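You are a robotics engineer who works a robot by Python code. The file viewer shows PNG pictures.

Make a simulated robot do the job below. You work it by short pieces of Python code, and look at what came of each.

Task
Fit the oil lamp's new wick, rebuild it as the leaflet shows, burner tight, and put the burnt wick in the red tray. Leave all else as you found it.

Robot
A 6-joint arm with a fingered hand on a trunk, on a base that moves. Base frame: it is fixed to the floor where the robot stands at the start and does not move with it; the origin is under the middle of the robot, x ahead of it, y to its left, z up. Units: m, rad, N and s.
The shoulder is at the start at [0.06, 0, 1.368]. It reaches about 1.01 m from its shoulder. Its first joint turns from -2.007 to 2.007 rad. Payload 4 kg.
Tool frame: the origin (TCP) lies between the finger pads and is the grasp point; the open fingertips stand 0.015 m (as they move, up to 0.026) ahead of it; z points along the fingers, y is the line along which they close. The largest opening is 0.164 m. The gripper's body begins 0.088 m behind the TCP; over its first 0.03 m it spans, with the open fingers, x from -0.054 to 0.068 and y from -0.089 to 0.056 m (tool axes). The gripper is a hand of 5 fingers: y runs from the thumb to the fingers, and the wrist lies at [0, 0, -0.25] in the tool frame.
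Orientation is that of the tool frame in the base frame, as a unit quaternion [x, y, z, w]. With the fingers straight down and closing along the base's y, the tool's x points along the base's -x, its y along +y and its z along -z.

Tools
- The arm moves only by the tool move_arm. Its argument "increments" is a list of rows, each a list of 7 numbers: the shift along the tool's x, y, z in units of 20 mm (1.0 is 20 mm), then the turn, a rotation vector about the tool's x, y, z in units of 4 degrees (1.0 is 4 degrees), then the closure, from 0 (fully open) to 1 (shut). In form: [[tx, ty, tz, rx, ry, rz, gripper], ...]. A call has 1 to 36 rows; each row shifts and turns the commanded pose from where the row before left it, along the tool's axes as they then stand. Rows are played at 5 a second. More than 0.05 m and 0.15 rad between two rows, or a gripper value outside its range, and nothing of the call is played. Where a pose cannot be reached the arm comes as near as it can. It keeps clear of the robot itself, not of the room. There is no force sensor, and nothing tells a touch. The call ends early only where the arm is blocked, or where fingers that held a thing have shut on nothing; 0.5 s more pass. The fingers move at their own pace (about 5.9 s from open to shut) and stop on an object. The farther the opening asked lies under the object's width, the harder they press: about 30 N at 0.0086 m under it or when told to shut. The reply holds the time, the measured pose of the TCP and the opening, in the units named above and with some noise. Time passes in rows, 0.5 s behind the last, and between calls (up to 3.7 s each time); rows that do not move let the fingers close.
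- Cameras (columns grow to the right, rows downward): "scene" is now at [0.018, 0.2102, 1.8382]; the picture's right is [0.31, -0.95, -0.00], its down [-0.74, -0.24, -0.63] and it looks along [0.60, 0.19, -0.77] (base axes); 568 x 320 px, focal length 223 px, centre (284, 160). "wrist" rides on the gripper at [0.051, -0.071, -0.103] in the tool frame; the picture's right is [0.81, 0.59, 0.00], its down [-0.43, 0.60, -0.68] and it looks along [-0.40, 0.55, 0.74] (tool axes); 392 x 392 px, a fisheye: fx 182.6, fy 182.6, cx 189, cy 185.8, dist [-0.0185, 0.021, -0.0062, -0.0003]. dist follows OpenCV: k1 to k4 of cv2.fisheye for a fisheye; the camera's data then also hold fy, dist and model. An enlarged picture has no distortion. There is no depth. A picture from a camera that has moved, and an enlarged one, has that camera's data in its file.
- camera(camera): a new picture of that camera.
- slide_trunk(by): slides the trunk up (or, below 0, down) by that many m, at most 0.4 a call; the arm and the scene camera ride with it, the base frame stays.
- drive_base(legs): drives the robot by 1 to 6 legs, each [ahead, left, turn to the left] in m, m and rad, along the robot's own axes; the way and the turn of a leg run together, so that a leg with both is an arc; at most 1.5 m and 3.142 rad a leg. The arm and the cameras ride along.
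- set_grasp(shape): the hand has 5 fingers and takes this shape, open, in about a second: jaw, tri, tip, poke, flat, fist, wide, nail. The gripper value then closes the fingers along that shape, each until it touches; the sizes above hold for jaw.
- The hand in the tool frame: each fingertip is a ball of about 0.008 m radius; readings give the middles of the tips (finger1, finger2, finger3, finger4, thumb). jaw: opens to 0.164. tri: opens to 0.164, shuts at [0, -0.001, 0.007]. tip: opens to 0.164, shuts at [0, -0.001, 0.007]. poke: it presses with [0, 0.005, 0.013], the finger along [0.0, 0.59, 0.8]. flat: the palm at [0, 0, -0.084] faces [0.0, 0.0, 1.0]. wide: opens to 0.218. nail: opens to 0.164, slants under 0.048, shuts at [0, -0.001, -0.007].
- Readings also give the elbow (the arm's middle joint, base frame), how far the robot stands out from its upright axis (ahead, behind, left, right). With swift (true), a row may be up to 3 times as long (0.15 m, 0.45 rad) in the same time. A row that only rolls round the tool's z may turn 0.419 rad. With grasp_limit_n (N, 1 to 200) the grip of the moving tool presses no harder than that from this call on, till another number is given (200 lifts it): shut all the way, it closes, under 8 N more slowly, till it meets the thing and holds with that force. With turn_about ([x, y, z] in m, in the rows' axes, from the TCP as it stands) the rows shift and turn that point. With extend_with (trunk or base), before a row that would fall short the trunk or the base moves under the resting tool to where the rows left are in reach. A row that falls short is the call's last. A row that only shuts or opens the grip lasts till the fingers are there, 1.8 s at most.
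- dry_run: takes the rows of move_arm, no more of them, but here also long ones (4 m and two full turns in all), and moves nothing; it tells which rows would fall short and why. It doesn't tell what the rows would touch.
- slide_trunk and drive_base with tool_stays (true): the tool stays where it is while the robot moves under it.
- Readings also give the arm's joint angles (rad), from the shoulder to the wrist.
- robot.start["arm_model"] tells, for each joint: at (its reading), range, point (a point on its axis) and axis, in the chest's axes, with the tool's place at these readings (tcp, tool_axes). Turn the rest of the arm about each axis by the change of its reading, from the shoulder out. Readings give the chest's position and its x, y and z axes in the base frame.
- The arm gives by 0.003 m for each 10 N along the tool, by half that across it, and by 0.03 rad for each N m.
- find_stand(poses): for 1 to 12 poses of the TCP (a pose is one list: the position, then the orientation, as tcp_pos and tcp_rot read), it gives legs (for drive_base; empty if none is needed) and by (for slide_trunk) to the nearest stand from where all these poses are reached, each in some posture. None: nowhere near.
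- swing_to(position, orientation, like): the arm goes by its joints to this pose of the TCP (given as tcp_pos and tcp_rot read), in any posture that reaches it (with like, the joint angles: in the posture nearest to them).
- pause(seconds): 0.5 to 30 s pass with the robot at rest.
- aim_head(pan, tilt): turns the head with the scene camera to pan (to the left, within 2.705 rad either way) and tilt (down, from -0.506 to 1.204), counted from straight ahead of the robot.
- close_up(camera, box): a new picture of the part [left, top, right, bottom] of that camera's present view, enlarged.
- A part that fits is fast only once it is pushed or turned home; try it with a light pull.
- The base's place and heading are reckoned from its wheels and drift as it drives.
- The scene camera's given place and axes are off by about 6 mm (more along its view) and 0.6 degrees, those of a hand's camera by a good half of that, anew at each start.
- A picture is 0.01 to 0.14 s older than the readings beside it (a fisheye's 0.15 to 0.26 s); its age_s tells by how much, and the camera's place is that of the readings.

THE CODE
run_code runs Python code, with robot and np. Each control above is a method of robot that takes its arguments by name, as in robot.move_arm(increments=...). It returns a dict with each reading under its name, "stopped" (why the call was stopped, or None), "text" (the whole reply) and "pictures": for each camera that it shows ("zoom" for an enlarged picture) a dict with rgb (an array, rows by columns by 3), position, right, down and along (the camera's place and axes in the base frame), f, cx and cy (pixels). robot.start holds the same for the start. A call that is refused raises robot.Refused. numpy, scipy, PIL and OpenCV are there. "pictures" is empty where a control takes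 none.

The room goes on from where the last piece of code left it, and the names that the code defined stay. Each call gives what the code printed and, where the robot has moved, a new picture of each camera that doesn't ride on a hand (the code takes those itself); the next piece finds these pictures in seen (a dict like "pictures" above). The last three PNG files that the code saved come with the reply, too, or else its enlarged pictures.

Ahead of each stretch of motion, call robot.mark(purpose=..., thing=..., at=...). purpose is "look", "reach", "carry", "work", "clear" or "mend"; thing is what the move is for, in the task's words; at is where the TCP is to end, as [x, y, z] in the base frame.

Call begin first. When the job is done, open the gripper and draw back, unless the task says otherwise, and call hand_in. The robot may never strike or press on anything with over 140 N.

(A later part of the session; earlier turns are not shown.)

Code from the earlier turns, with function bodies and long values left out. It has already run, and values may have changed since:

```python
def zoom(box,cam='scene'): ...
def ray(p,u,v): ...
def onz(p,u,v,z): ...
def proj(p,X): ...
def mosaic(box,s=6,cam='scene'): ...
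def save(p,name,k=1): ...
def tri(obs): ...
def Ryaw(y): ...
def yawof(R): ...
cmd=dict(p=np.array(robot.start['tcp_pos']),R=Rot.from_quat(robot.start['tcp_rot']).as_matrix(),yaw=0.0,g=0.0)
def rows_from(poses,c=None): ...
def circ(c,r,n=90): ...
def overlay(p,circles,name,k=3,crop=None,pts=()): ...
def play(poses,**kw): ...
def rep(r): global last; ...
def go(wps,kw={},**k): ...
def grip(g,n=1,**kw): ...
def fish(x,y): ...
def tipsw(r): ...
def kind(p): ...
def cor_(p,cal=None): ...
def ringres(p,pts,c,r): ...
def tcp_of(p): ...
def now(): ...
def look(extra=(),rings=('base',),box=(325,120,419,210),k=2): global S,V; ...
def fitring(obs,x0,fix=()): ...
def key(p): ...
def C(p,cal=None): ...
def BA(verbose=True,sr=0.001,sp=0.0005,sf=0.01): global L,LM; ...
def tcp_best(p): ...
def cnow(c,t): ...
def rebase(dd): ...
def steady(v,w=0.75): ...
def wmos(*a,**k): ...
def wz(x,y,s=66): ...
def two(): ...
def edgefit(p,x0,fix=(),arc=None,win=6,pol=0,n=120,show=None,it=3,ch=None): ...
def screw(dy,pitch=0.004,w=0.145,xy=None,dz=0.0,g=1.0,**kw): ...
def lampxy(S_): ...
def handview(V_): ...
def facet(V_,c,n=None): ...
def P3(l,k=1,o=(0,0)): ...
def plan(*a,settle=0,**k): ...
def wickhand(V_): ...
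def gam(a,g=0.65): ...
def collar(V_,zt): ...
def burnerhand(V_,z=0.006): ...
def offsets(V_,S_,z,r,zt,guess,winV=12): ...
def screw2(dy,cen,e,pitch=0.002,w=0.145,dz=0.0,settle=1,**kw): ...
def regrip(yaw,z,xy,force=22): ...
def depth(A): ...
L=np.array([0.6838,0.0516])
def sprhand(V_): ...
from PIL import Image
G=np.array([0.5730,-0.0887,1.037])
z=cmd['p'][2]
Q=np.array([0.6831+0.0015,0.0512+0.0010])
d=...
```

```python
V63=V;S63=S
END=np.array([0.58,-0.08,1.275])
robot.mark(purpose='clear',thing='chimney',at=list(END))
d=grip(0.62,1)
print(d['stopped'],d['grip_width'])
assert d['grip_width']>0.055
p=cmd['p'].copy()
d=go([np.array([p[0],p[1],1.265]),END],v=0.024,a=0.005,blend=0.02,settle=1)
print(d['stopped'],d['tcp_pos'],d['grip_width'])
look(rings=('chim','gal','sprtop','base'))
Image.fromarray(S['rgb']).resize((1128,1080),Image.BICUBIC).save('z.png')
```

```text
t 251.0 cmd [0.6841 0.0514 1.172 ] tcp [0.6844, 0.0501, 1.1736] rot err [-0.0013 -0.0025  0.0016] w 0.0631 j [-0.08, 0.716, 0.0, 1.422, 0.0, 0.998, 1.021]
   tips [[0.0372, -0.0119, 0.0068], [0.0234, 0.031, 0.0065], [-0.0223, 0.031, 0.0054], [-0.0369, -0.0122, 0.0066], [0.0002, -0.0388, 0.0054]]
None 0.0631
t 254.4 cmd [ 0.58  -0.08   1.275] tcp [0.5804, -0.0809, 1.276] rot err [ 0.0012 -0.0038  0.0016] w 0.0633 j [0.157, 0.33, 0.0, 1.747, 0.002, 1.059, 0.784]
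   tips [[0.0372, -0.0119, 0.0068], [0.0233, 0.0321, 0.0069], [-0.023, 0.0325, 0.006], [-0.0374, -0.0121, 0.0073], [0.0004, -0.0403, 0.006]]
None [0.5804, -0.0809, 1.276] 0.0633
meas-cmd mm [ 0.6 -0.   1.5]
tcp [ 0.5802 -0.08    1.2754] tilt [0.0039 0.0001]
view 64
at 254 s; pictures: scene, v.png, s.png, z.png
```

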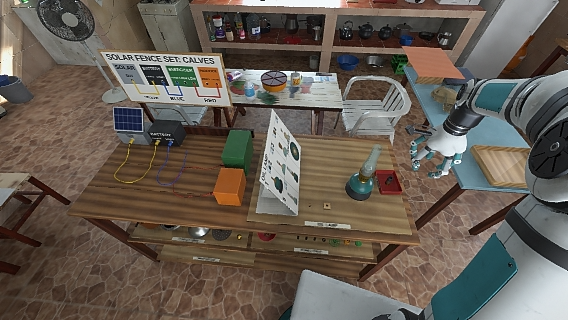

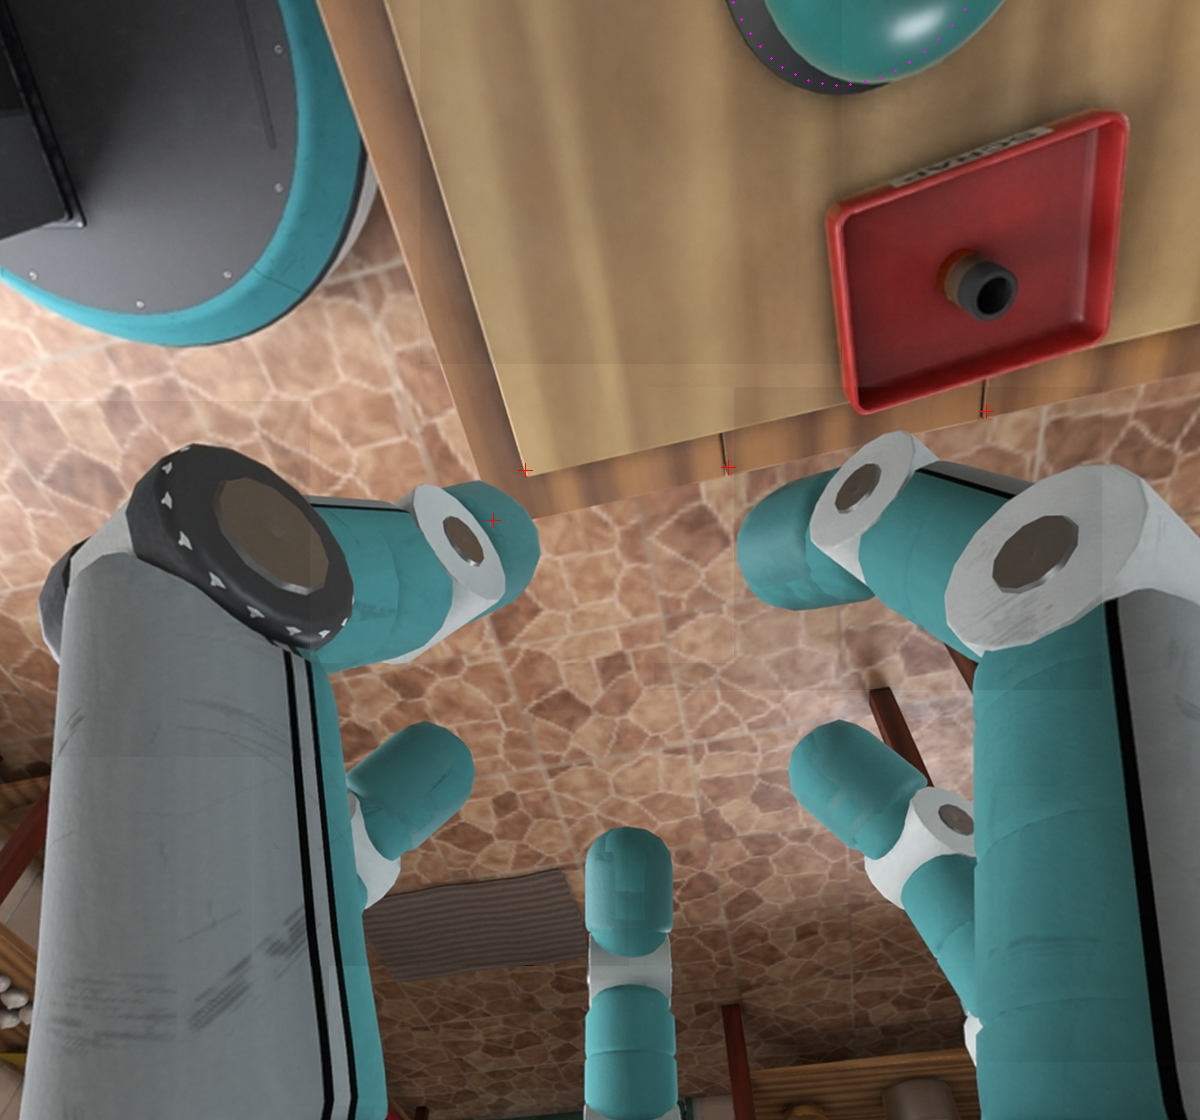

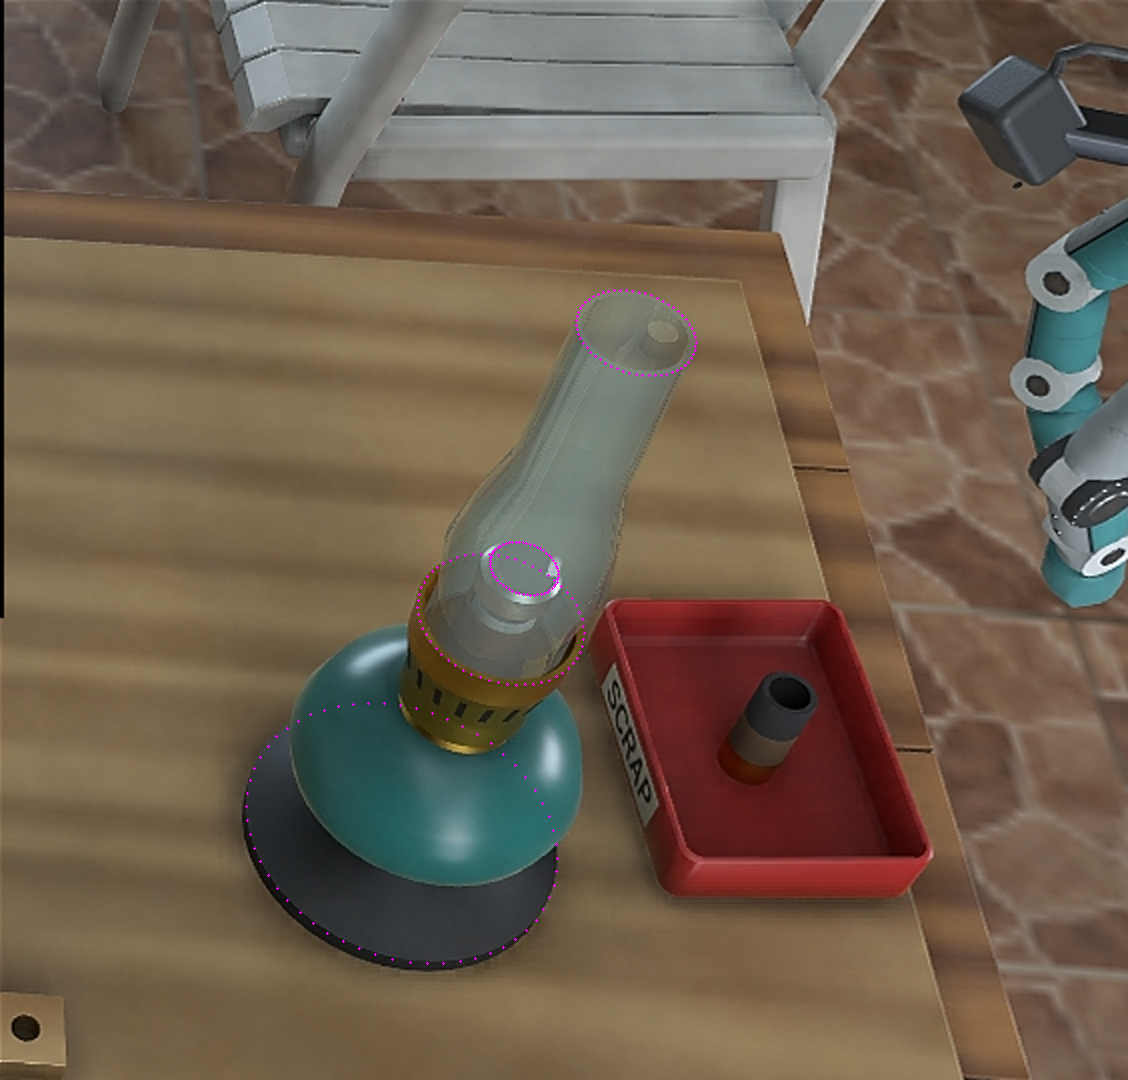

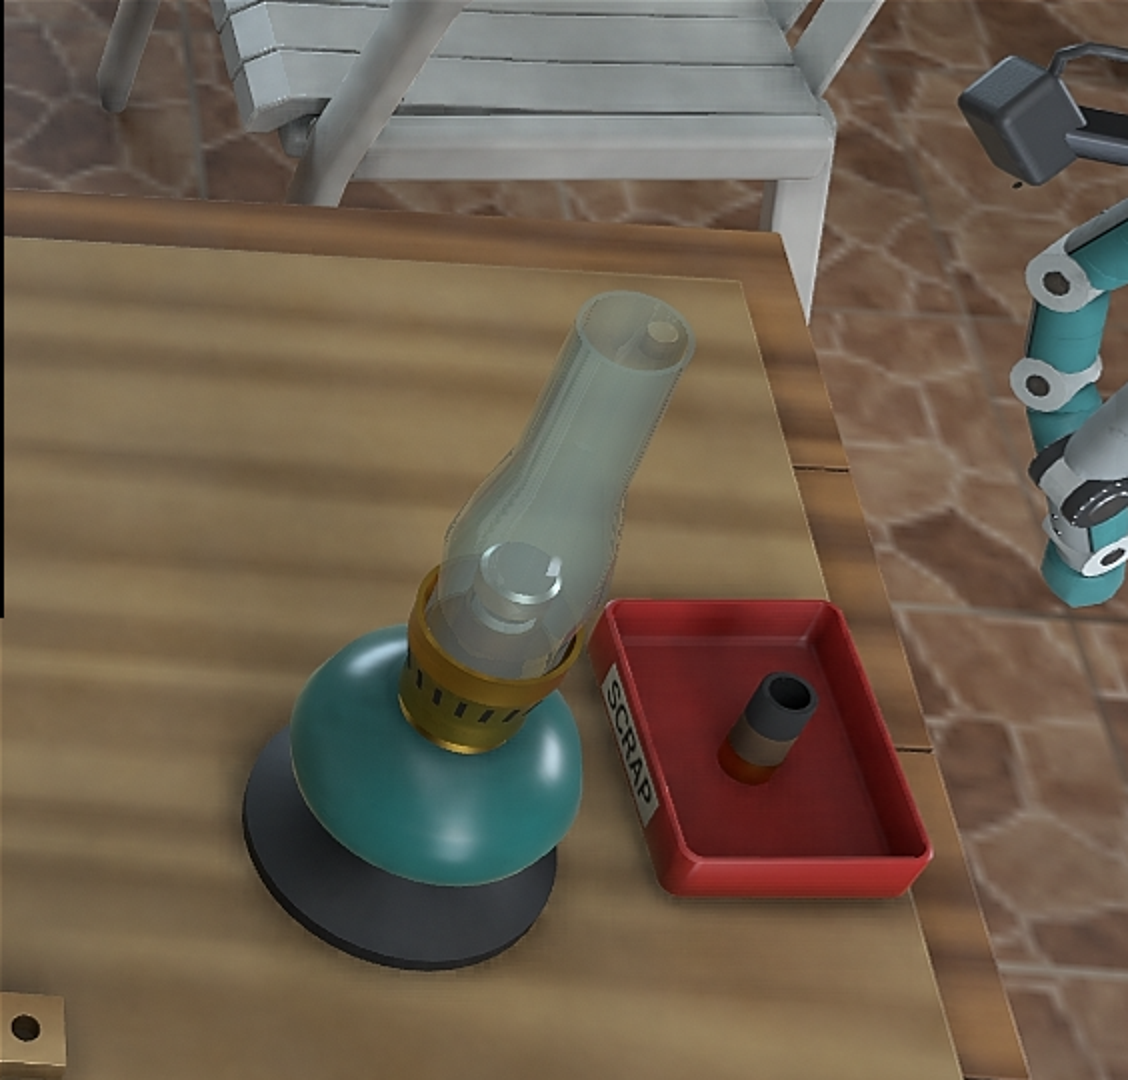

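```python
a=robot.start['pictures']['scene']['rgb']; b=robot.camera(camera='scene')['pictures']['scene']['rgb']
im=np.vstack([a[90:260,60:440],b[90:260,60:440]])
Image.fromarray(im).resize((380*3,340*3),Image.BICUBIC).save('cmp.png')
z=robot.close_up(camera='scene',box=[220,105,340,220])['pictures']['zoom']['rgb']
Image.fromarray(z).resize((z.shape[1]*2,z.shape[0]*2),Image.BICUBIC).save('leaf.png')
w=robot.camera(camera='wrist')['pictures']['wrist']['rgb']
Image.fromarray(w).resize((980,980),Image.BICUBIC).save('w.png')
```

```text
at 254 s; pictures: cmp.png, leaf.png, w.png
```

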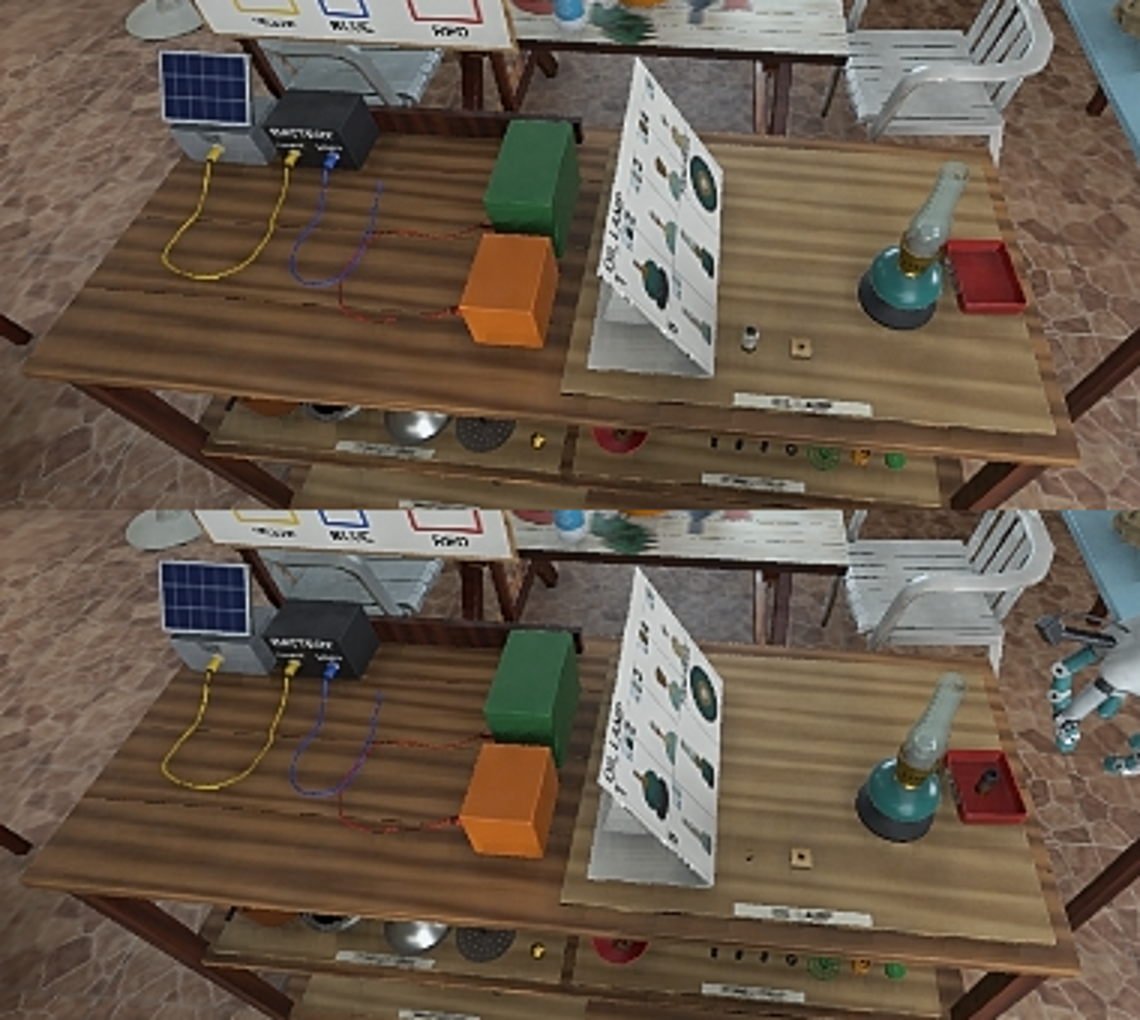

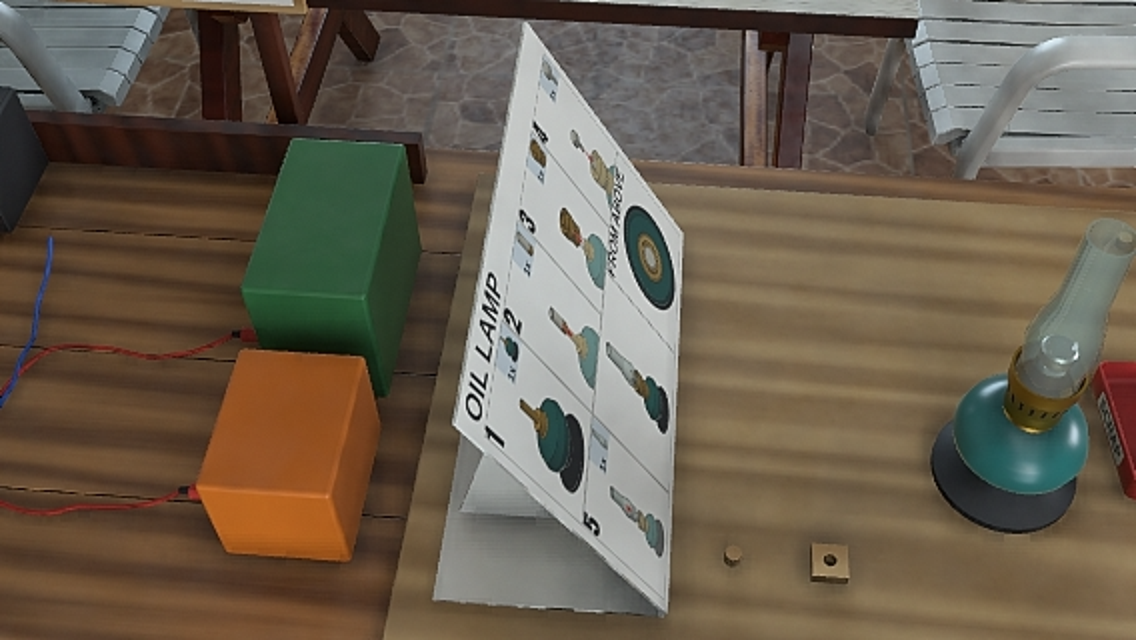

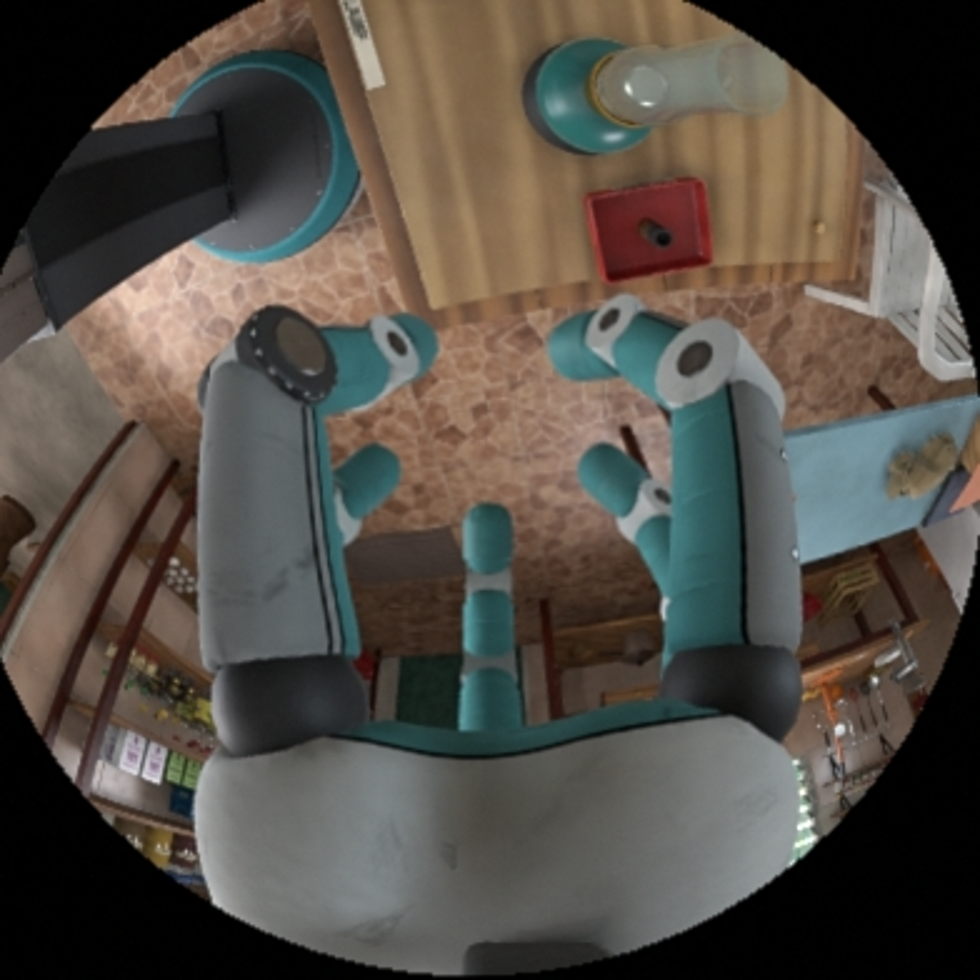

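Request:
hand_in()

```text
Handed in.
```

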